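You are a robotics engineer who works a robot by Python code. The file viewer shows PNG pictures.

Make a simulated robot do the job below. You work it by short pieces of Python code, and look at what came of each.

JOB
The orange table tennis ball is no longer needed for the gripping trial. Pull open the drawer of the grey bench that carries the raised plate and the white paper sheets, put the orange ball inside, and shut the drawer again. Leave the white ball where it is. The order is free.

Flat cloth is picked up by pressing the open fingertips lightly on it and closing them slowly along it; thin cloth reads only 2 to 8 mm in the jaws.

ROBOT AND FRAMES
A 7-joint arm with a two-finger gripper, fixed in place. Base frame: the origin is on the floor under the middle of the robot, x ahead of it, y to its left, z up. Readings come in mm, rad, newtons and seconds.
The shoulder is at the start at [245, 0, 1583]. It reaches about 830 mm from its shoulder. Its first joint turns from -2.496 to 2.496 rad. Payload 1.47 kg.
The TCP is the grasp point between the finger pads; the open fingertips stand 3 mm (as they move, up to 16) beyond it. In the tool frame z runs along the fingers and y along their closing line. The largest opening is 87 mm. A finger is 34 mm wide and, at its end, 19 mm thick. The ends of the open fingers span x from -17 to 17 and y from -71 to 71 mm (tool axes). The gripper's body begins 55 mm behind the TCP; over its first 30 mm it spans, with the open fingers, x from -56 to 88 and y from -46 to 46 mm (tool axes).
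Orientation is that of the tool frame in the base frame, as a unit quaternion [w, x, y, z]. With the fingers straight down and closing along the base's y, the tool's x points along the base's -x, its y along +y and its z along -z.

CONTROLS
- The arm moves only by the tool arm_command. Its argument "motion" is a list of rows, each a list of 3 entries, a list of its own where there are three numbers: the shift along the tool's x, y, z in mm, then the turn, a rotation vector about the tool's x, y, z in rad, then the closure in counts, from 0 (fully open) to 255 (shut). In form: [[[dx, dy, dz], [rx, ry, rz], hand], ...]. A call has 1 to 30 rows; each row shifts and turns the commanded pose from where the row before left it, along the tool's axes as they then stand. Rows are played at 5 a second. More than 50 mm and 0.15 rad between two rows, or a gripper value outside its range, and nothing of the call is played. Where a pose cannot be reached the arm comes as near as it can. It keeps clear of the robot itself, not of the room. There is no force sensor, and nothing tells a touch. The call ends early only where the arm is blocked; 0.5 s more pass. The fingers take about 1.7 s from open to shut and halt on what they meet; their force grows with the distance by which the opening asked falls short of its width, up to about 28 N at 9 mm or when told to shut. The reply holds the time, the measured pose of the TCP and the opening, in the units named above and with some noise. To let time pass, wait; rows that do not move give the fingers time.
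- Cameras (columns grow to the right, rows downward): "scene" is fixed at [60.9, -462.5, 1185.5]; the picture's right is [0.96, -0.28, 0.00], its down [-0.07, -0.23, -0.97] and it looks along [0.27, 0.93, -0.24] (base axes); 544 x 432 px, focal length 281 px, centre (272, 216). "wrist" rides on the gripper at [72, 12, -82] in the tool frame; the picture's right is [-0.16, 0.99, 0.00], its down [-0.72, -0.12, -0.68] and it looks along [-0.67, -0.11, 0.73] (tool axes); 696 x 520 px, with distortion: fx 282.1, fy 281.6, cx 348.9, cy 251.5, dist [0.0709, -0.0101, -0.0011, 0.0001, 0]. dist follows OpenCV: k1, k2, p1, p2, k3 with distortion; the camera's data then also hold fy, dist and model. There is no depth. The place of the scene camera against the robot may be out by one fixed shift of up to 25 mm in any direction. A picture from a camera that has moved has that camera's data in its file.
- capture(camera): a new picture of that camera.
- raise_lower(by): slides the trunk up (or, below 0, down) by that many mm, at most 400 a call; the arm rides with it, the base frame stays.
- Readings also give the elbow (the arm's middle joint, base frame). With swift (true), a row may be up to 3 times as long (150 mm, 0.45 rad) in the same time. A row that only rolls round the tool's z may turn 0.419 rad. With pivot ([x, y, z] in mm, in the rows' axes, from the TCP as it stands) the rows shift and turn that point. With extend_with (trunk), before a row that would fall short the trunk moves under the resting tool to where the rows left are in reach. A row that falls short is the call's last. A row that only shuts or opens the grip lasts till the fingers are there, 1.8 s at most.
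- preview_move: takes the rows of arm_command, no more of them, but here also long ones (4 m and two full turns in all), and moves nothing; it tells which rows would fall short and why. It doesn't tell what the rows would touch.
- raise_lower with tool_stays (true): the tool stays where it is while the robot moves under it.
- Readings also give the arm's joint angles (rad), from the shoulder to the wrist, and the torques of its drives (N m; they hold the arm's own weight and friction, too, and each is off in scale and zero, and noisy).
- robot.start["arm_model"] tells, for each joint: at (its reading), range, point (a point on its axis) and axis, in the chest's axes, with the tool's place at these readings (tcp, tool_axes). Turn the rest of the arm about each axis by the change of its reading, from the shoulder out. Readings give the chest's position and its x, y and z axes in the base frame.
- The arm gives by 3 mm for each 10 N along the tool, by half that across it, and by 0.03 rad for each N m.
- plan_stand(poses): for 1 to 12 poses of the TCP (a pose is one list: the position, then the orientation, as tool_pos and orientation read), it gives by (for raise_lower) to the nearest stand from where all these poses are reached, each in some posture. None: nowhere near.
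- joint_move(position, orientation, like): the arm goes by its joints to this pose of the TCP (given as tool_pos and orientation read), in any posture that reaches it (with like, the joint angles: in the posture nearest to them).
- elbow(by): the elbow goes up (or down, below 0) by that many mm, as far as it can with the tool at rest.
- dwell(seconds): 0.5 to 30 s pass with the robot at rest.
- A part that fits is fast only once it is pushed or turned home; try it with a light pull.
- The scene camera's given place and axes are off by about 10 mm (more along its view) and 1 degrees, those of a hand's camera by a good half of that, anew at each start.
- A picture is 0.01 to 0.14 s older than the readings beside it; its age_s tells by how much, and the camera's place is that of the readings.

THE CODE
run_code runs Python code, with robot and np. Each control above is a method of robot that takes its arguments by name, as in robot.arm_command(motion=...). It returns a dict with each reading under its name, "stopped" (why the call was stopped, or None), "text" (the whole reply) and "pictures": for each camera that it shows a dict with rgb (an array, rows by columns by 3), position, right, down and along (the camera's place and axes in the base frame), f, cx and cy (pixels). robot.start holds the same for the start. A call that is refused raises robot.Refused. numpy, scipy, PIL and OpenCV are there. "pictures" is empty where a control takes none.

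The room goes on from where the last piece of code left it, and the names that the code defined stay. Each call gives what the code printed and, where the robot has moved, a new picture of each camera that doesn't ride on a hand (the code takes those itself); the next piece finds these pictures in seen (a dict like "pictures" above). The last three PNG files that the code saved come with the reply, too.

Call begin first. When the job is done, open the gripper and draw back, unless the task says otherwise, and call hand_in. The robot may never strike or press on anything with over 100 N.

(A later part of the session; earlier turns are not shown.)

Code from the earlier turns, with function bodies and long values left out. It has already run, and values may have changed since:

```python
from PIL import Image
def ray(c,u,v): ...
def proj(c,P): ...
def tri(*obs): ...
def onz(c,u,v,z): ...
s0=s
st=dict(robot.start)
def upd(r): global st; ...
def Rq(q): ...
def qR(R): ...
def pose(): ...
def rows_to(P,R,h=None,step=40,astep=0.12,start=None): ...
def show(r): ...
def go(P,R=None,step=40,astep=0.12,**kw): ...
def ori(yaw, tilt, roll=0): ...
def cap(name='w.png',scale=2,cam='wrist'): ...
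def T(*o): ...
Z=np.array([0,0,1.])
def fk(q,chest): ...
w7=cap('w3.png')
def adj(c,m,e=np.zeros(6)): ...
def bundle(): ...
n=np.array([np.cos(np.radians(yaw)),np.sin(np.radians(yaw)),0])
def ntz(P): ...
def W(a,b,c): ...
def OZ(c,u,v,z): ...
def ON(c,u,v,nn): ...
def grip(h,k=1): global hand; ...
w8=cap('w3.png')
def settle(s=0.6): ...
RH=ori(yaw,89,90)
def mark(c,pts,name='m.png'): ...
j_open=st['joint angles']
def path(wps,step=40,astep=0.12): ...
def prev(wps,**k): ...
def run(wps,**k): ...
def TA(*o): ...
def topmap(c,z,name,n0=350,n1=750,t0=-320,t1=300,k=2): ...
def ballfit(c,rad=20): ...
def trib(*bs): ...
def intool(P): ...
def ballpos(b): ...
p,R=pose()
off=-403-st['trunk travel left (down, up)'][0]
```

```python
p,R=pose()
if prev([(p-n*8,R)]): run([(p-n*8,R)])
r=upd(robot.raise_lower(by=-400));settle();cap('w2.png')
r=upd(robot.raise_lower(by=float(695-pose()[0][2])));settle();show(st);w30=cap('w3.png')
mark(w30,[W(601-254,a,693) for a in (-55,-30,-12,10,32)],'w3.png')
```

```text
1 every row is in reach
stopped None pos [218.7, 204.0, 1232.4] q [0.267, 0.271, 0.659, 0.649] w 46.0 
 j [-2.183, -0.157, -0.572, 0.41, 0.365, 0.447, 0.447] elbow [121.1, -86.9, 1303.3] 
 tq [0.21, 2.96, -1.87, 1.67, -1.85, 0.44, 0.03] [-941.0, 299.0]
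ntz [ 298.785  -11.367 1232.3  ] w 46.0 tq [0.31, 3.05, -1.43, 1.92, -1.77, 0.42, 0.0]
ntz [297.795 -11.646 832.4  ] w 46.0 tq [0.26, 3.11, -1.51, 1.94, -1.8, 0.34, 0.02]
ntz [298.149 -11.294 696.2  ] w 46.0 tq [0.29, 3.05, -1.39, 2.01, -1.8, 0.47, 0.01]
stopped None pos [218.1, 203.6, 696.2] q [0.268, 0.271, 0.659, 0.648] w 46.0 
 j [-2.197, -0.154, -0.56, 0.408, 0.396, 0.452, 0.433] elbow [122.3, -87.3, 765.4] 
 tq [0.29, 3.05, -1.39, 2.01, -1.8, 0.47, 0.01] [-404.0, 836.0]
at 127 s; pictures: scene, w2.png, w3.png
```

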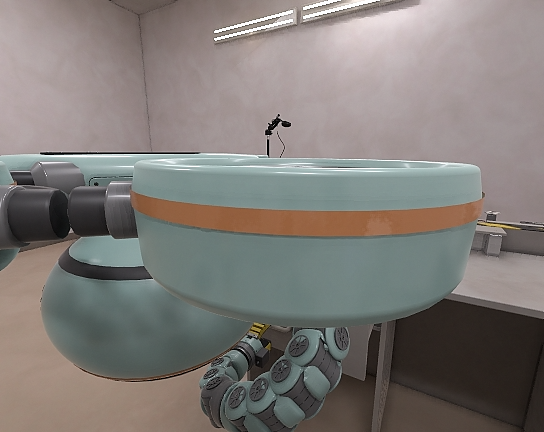

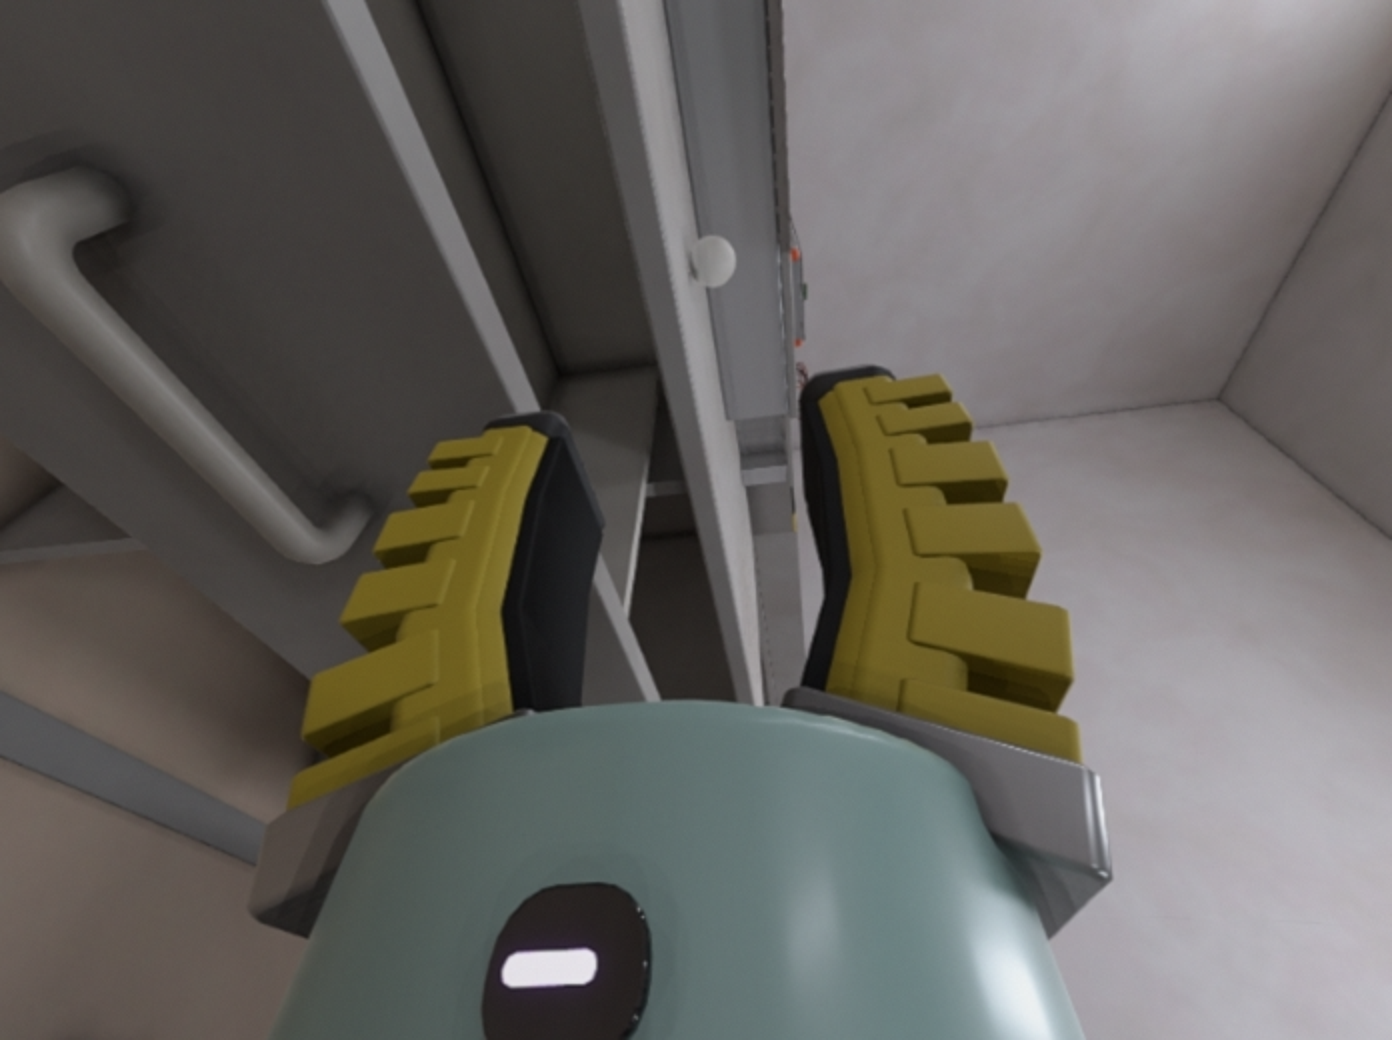

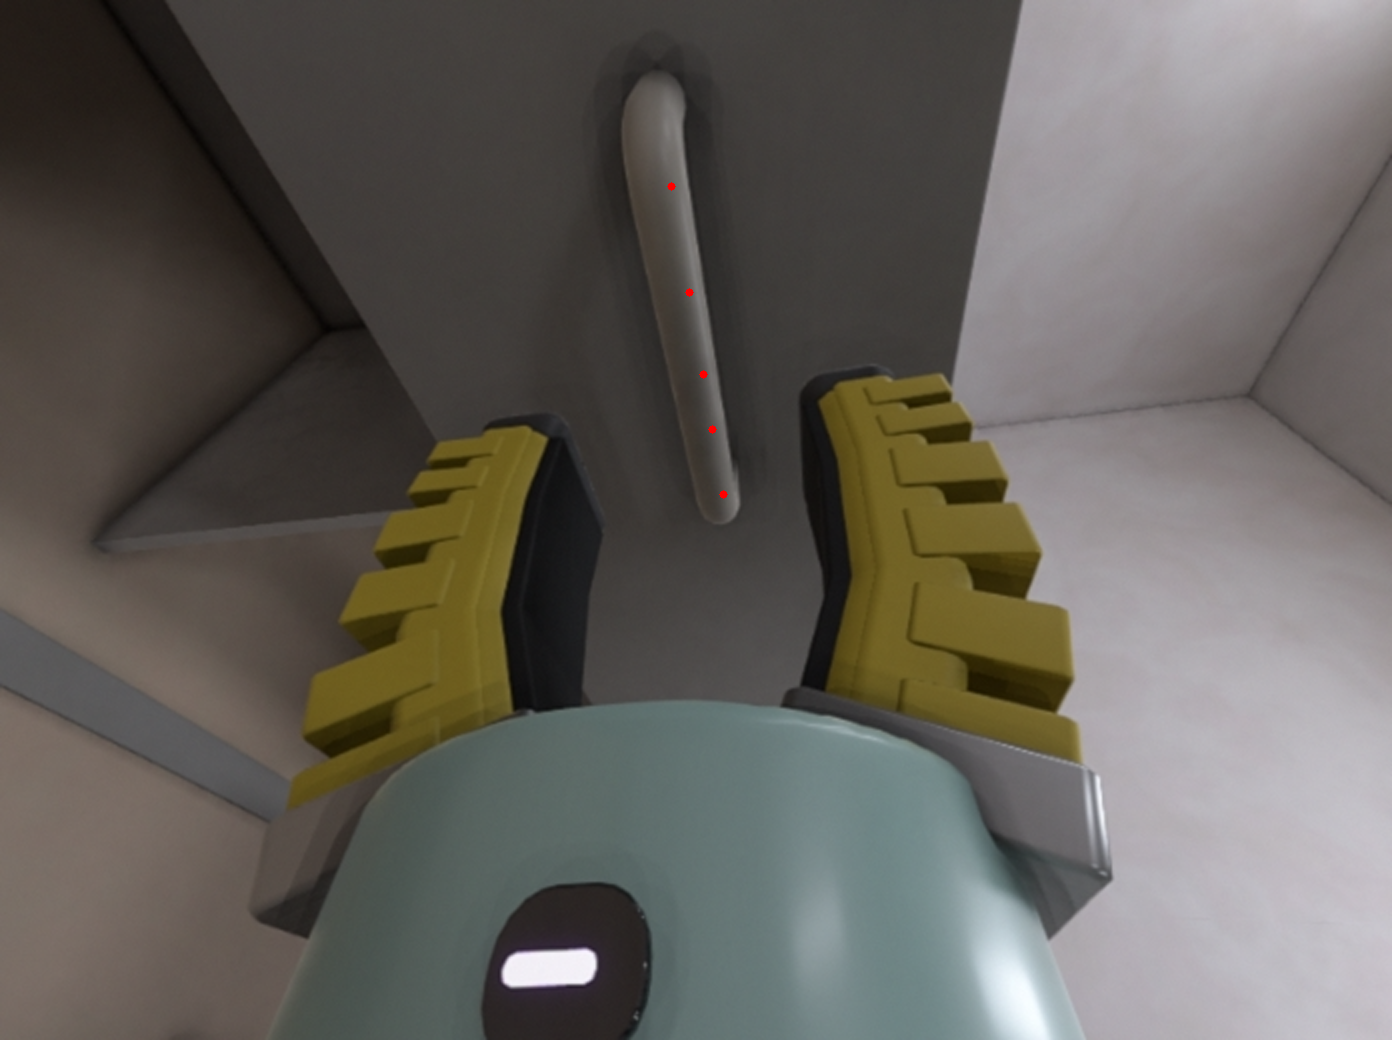

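```python
go(W(347,-11.5,694),RH,step=10);settle();cap('w2.png')
grip(255);settle();cap('w.png')
p,R=pose()
wps=[(W(575,-11.5,694.3),R)]
if prev(wps,step=8): run(wps,step=8)
w31=cap('w3.png')
```

```text
stopped None pos [252.2, 238.9, 693.2] q [0.265, 0.273, 0.66, 0.648] w 46.0 
 j [-2.04, -0.157, -0.506, 0.44, 0.461, 0.37, 0.405] elbow [126.9, -62.7, 749.6] 
 tq [0.45, 3.59, -0.61, 1.97, -1.59, 0.35, 0.05] [-404.0, 836.0]
ntz [347.579 -10.547 693.2  ] w 46.0 tq [0.18, 3.17, -1.09, 2.45, -1.63, 0.36, 0.0]
stopped None pos [254.3, 238.5, 694.3] q [0.266, 0.273, 0.659, 0.648] w 0.4 
 j [-2.037, -0.157, -0.506, 0.442, 0.459, 0.367, 0.403] elbow [127.2, -61.1, 756.8] 
 tq [-0.08, -0.27, -1.97, -3.09, -0.85, -0.51, 0.04] [-404.0, 836.0]
ntz [348.421 -12.389 694.3  ] w 0.4 tq [-0.23, -0.2, -2.15, -2.66, -0.9, -0.66, 0.03]
29 every row is in reach
stopped None pos [413.2, 397.6, 693.8] q [0.267, 0.274, 0.659, 0.648] w 0.0 
 j [-1.117, -0.024, -0.29, 0.377, 0.707, 0.127, 0.312] elbow [191.9, 108.1, 715.4] 
 tq [0.38, 4.45, -1.66, -2.29, -0.35, -1.84, 0.0] [-404.0, 836.0]
ntz [573.28  -13.032 693.7  ] w 0.0 tq [0.07, 4.14, -1.73, -2.07, -0.35, -1.53, 0.02]
at 137 s; pictures: scene, w2.png, w.png, w3.png
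```

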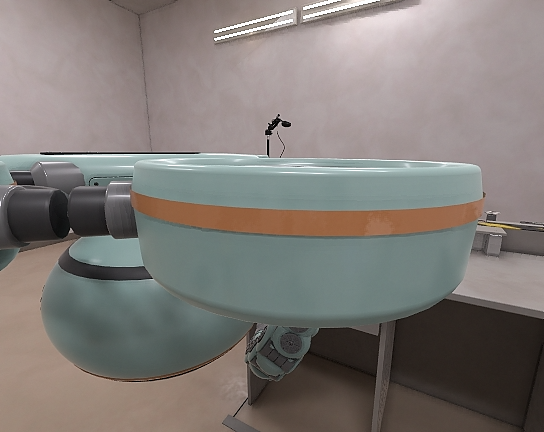

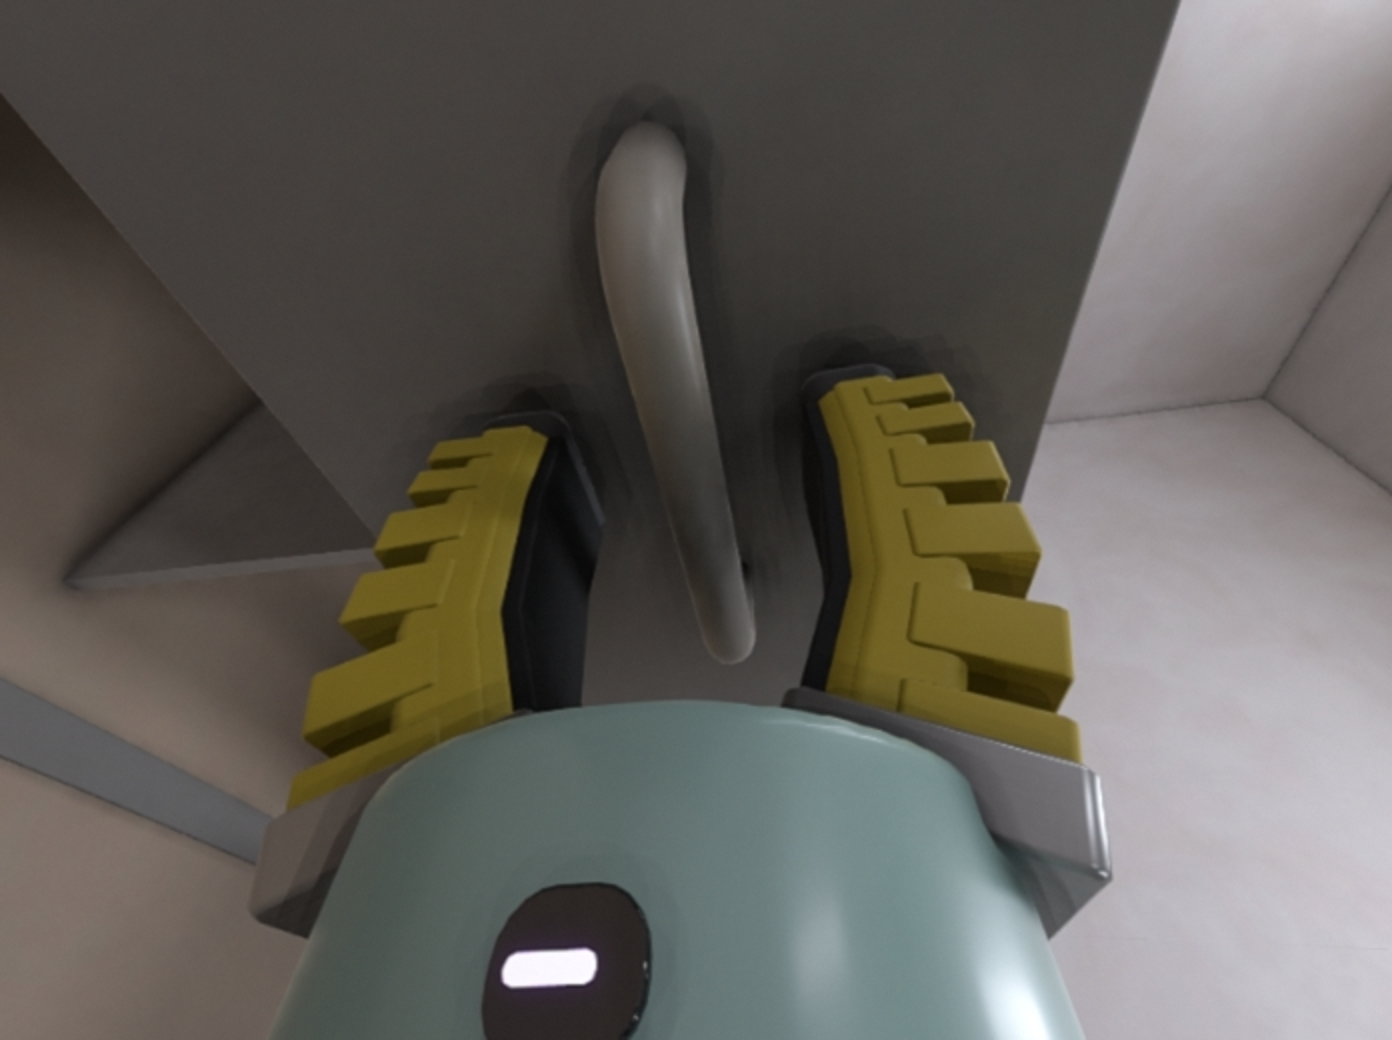

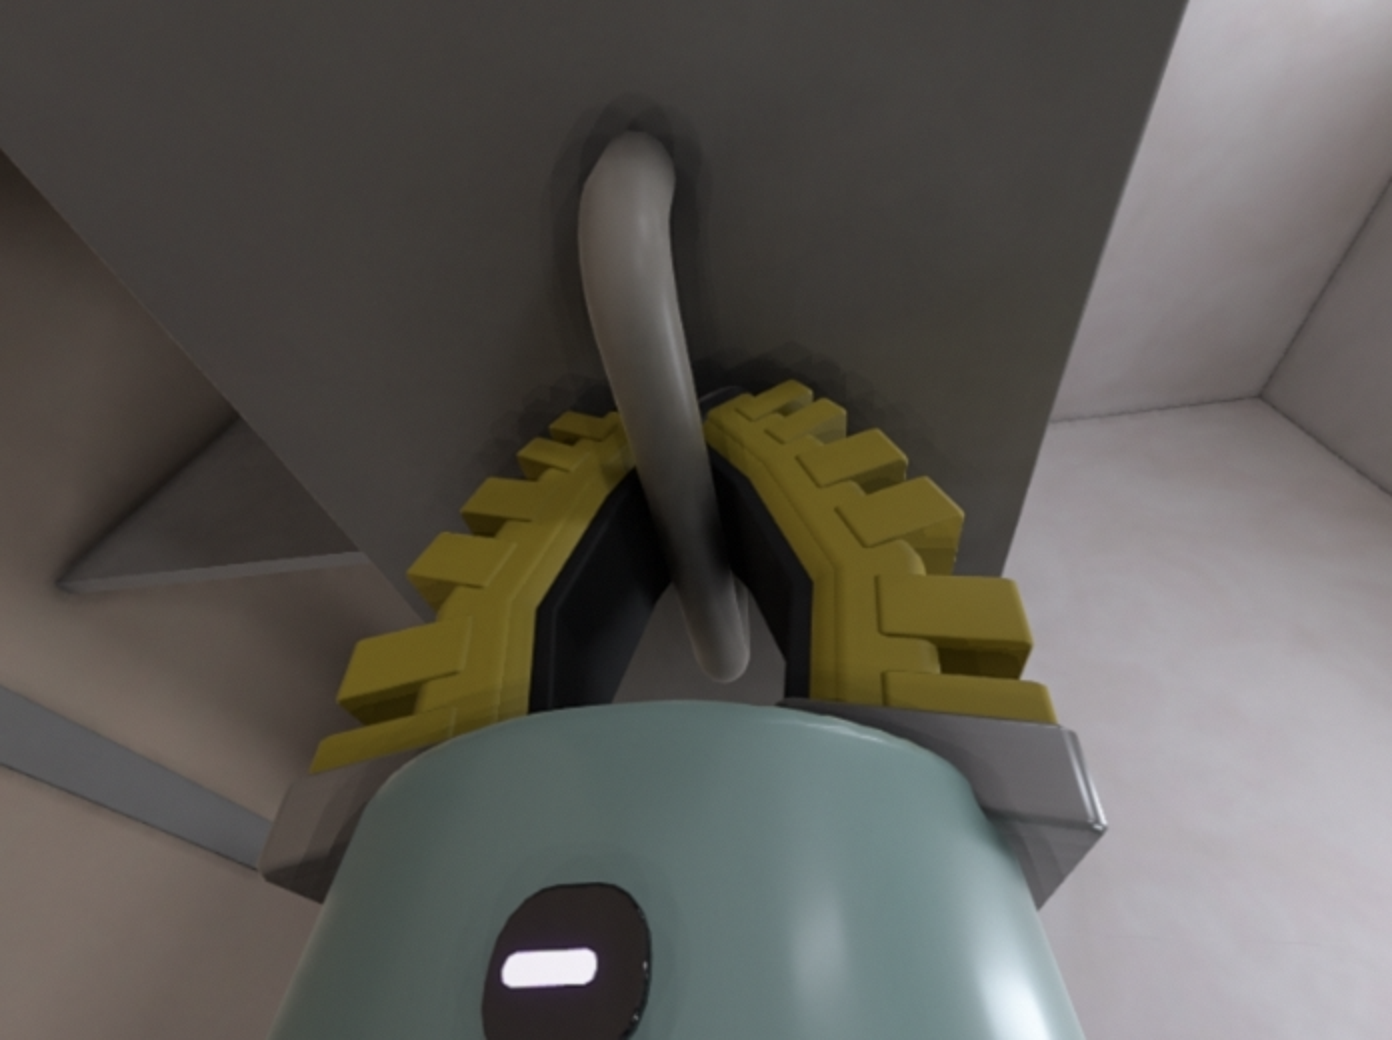

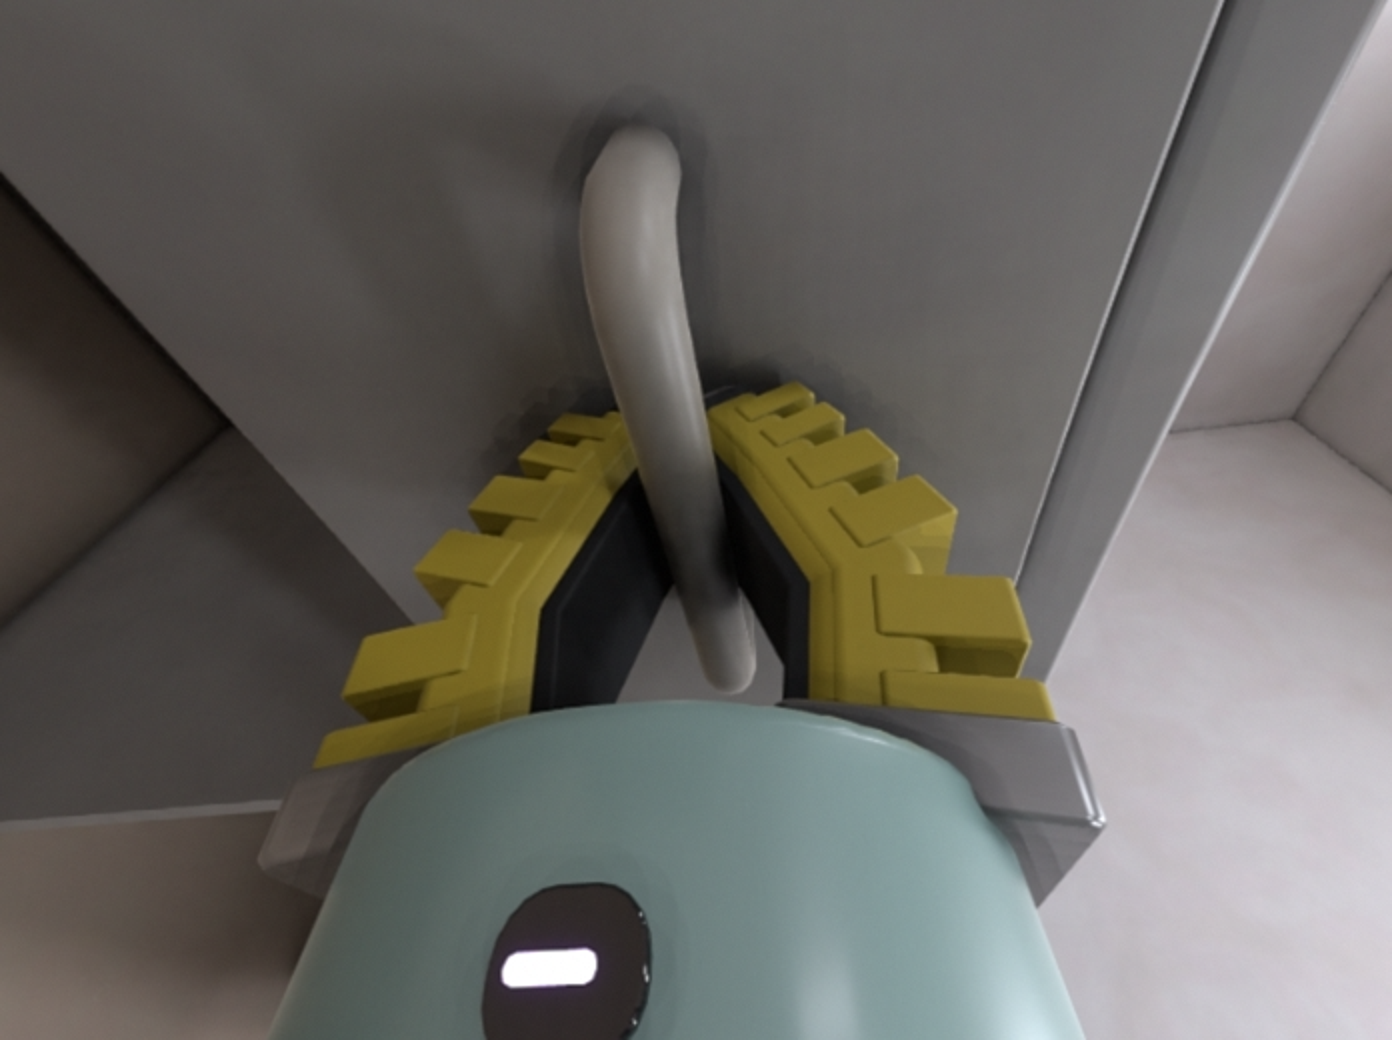

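```python
p,R=pose();go(W(600,-12,694),R,step=5);settle()
for k in range(4):
    p,R=pose();r=upd(robot.arm_command(motion=[[R.inv().apply(n*3).tolist(),[0,0,0],255]]));settle()
w32=cap('w3.png')
```

```text
stopped None pos [431.9, 416.3, 693.6] q [0.268, 0.274, 0.659, 0.648] w 0.0 
 j [-1.054, 0.007, -0.274, 0.347, 0.726, 0.127, 0.325] elbow [212.6, 124.9, 714.9] 
 tq [-0.38, 5.54, -2.4, -3.38, -0.42, -3.1, -0.01] [-404.0, 836.0]
ntz [599.726 -13.124 693.6  ] w 0.0 tq [-0.84, 5.27, -2.69, -4.05, -0.45, -3.05, -0.04]
ntz [601.632 -14.05  693.2  ] w 0.0 tq [-0.47, 5.02, -2.35, -3.92, -0.41, -2.64, -0.04]
ntz [605.24  -13.568 691.8  ] w 0.0 tq [-1.07, 8.37, -3.02, -1.26, -0.64, -2.89, -0.04]
ntz [606.582 -13.926 693.9  ] w 0.0 tq [-0.45, 8.2, -2.51, -0.07, -0.6, -1.91, -0.03]
ntz [610.617 -12.597 694.   ] w 0.0 tq [-0.09, 6.91, -2.23, -0.8, -0.48, -1.83, -0.02]
at 144 s; pictures: scene, w3.png
```

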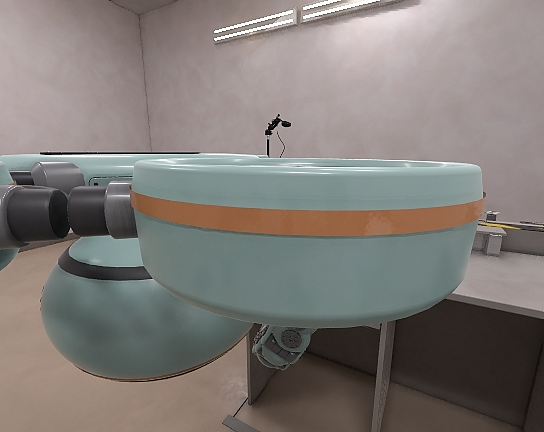

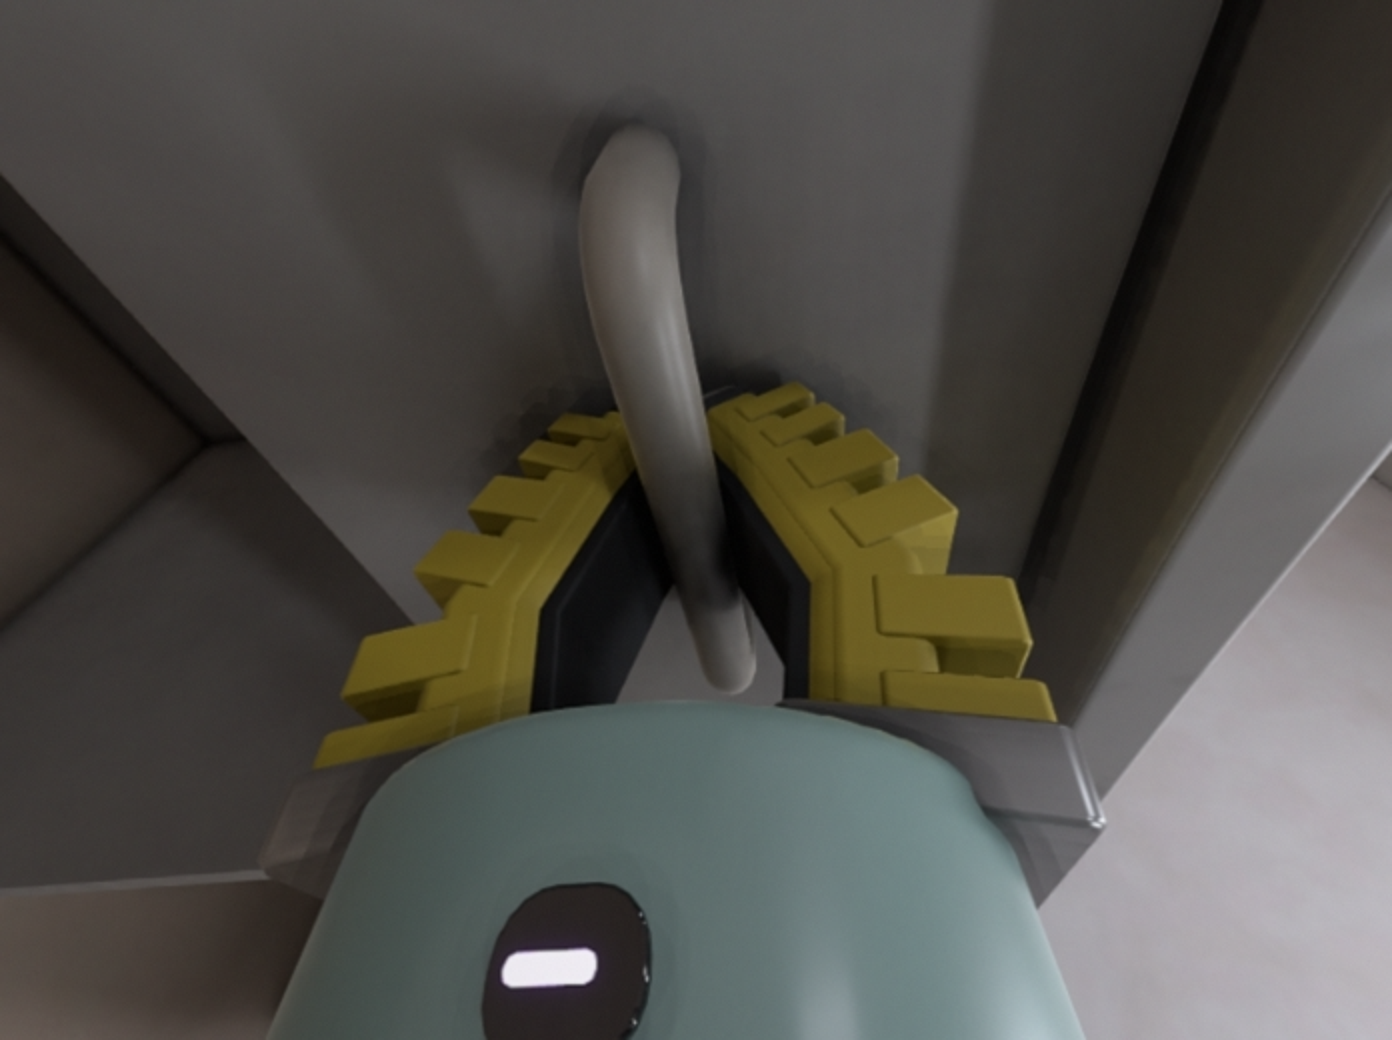

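```python
for k in range(3):
    p,R=pose();r=upd(robot.arm_command(motion=[[R.inv().apply(n*3).tolist(),[0,0,0],255]]));settle()
    print(r['stopped'])
    if r['stopped'] or st['joint torques'][1]>11: break
w33=cap('w3.png')
```

```text
ntz [615.491 -13.957 694.   ] w 0.0 tq [0.09, 4.13, -1.78, -3.19, -0.33, -1.72, -0.03]
None
ntz [615.633 -13.958 693.9  ] w 0.0 tq [0.37, 5.13, -1.64, -6.01, -0.16, -3.01, -0.05]
None
ntz [615.916 -13.959 693.9  ] w 0.0 tq [0.88, 6.11, -1.18, -8.72, 0.06, -4.2, -0.05]
None
at 147 s; pictures: scene, w3.png
```

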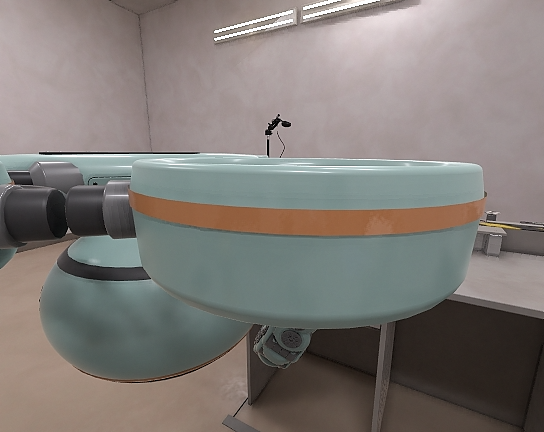

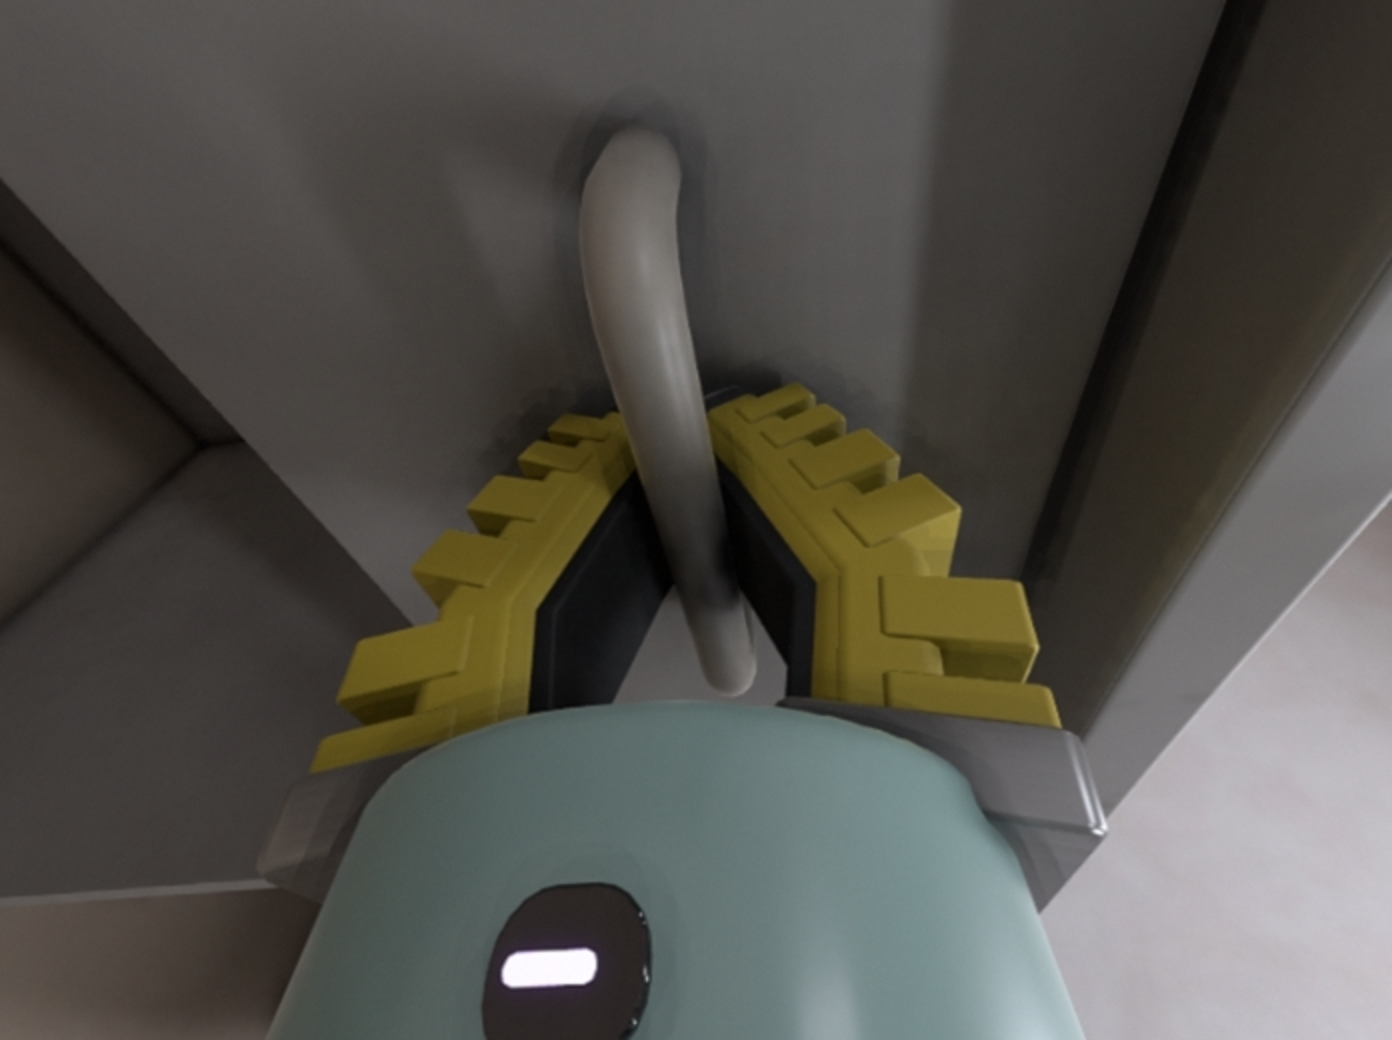

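```python
p,R=pose();r=upd(robot.arm_command(motion=[[R.inv().apply(-n*7).tolist(),[0,0,0],255]]));settle()
grip(125);settle()
p,R=pose();go(p-n*50,R,step=10);settle()
go(np.array([362.4,353.9,692.6]),Rq([0.26,0.271,0.666,0.645]),step=20);settle();w34=cap('w3.png')
print('corner then',ON(w7,638,678,630),ON(w8,637,680,630))
```

```text
ntz [615.28  -13.886 694.   ] w 0.0 tq [-1.22, 4.45, -3.08, -3.13, -0.56, -2.49, -0.05]
stopped None pos [438.9, 428.4, 692.4] q [0.265, 0.274, 0.659, 0.648] w 46.1 
 j [-1.031, 0.026, -0.264, 0.328, 0.735, 0.131, 0.342] elbow [219.0, 134.4, 715.7] 
 tq [0.3, 8.3, -2.15, 2.71, -0.61, -0.32, 0.01] [-404.0, 836.0]
ntz [613.174  -9.353 692.2  ] w 46.1 tq [0.32, 8.43, -2.23, 2.87, -0.63, -0.22, -0.03]
stopped None pos [404.5, 395.4, 689.6] q [0.264, 0.274, 0.66, 0.648] w 46.1 
 j [-1.138, -0.031, -0.297, 0.379, 0.686, 0.133, 0.326] elbow [186.7, 100.8, 715.1] 
 tq [0.04, 6.83, -1.63, 3.36, -0.62, 0.33, 0.05] [-404.0, 836.0]
ntz [564.028  -9.959 691.1  ] w 46.1 tq [0.16, 6.71, -1.6, 3.6, -0.68, 0.35, 0.02]
stopped None pos [363.9, 354.5, 693.1] q [0.262, 0.27, 0.665, 0.645] w 46.1 
 j [-1.312, -0.091, -0.347, 0.428, 0.623, 0.147, 0.316] elbow [153.5, 57.1, 722.5] 
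 tq [0.53, 5.46, -1.22, 3.52, -0.66, 0.28, 0.05] [-404.0, 836.0]
ntz [508.171  -8.633 692.9  ] w 46.1 tq [0.26, 5.31, -1.5, 3.33, -0.74, 0.28, 0.0]
corner then [ 630.    -280.222  598.247] [ 630.    -282.63   597.872]
at 154 s; pictures: scene, w3.png
```

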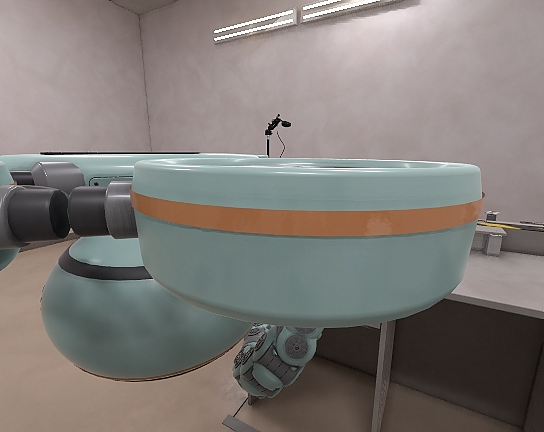

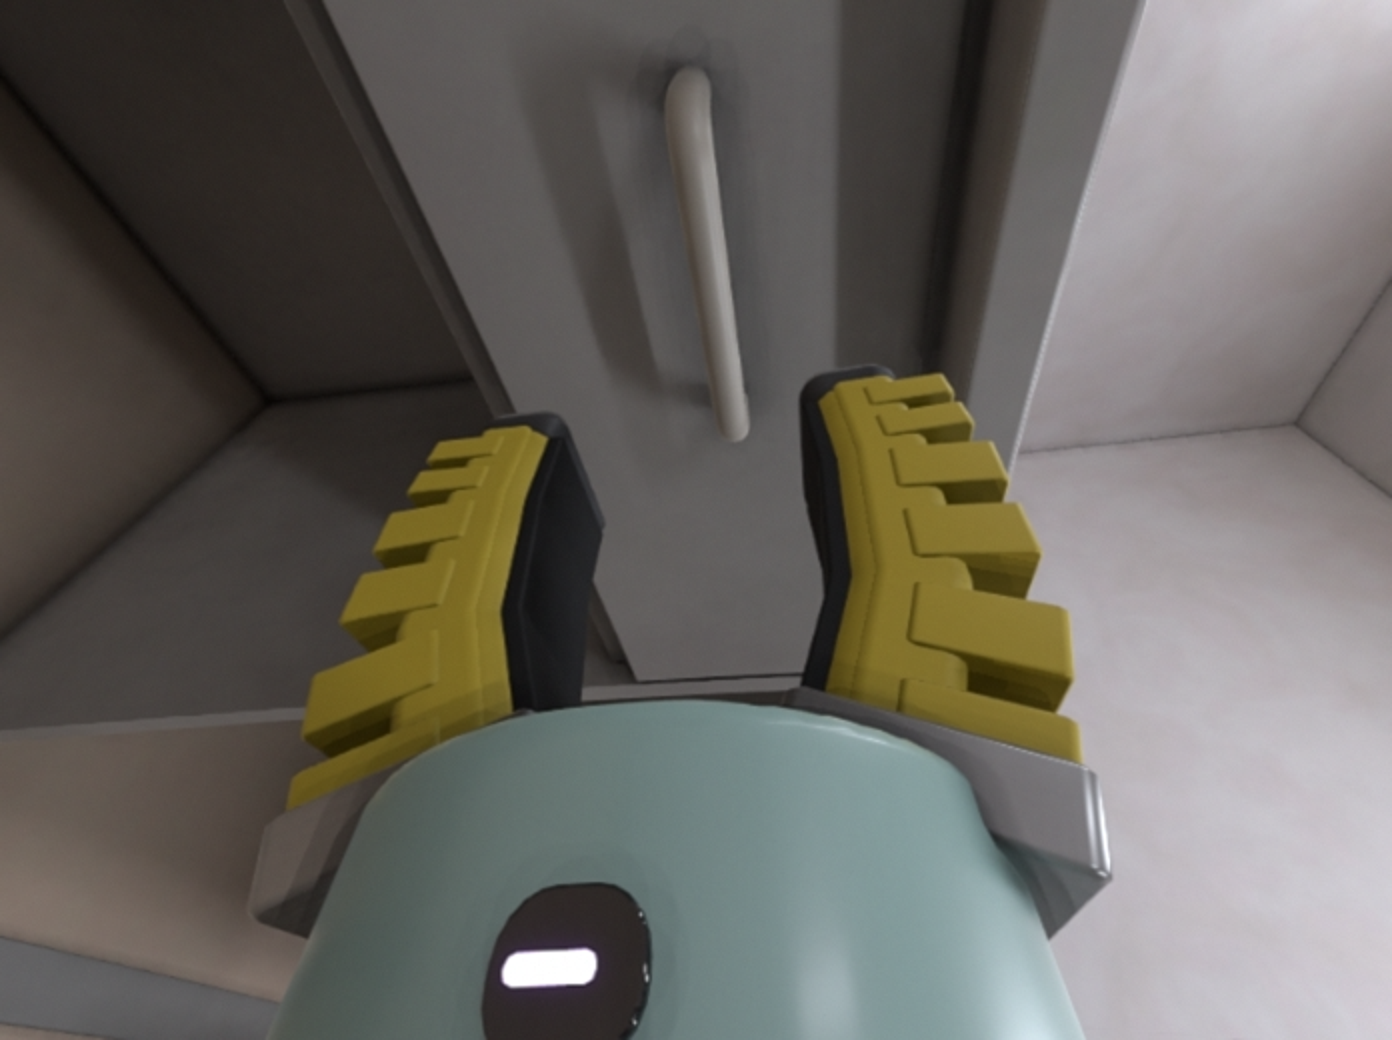

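```python
p,R=pose();go(p-n*100,R,step=25);grip(0)
r=upd(robot.raise_lower(by=180));settle();w35=cap('w2.png')
r=upd(robot.raise_lower(by=290));settle(2)
s1=robot.capture(camera='scene')['pictures']['scene']
a=np.vstack([s0['rgb'][185:345,225:544],s1['rgb'][185:345,225:544]])
Image.fromarray(a).resize((319*4,320*4),Image.BICUBIC).save('s.png')
```

```text
stopped None pos [293.5, 281.1, 694.3] q [0.261, 0.27, 0.666, 0.644] w 46.1 
 j [-1.791, -0.148, -0.433, 0.461, 0.565, 0.267, 0.337] elbow [132.0, -23.5, 739.0] 
 tq [0.58, 3.67, -0.66, 2.84, -1.2, 0.3, 0.05] [-404.0, 836.0]
stopped None pos [293.5, 280.9, 694.4] q [0.261, 0.271, 0.665, 0.645] w 87.0 
 j [-1.791, -0.148, -0.433, 0.461, 0.565, 0.267, 0.337] elbow [132.0, -23.5, 739.0] 
 tq [0.29, 3.98, -0.7, 2.93, -1.28, 0.31, 0.01] [-404.0, 836.0]
ntz [405.708  -9.336 873.   ] w 87.0 tq [0.24, 3.66, -0.74, 2.88, -1.29, 0.3, 0.01]
ntz [ 406.058  -10.398 1163.1  ] w 87.0 tq [0.23, 3.44, -0.75, 2.78, -1.29, 0.23, 0.0]
at 165 s; pictures: scene, w2.png, s.png
```

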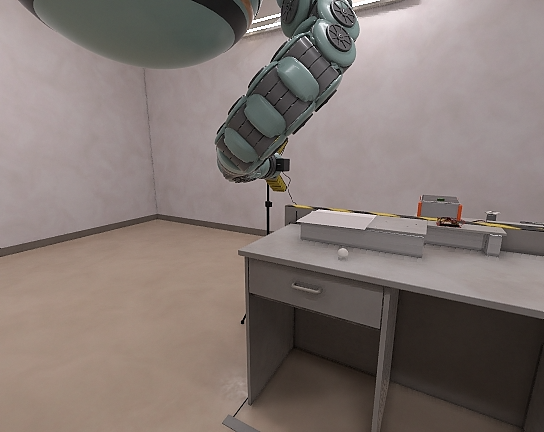

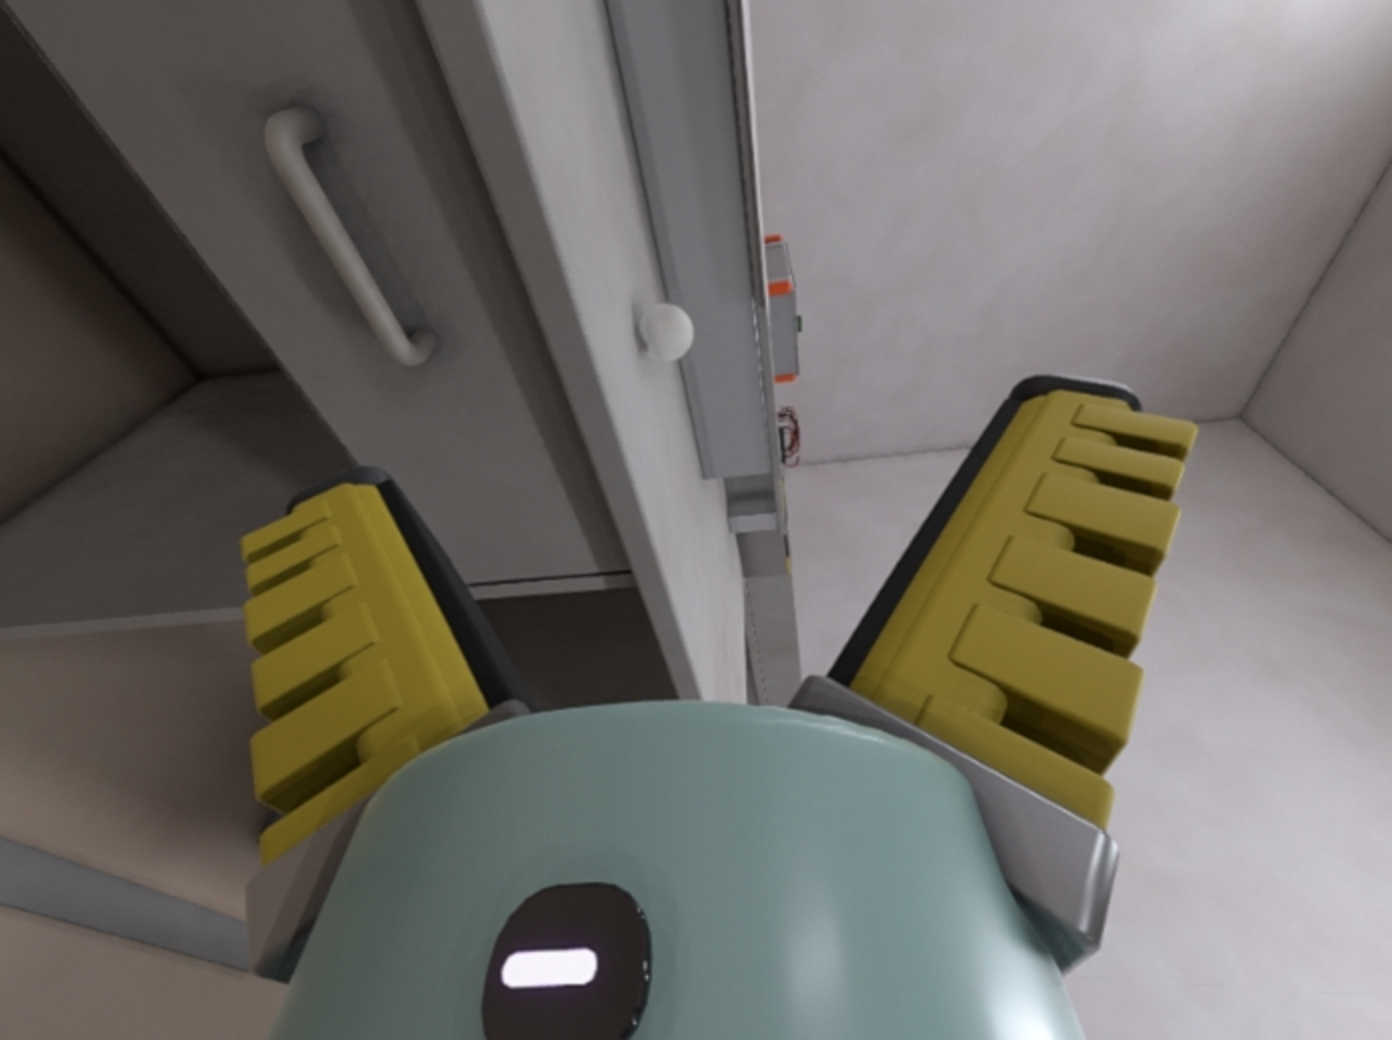

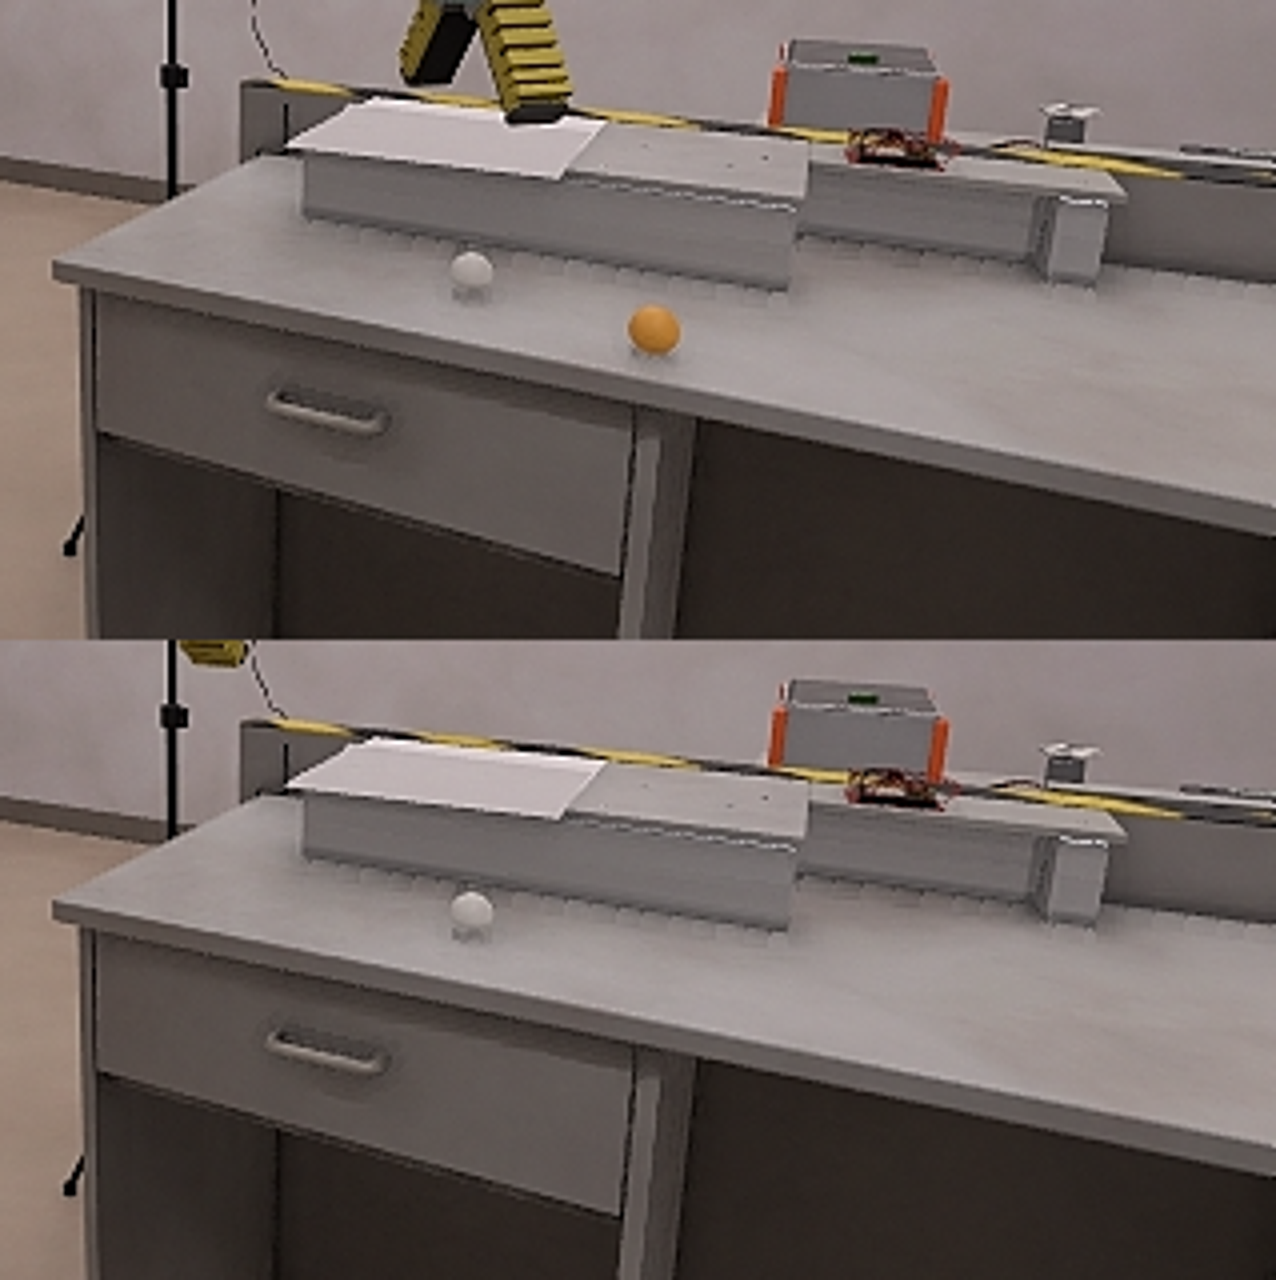

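Request:
hand_in()

```text
Handed in.
```

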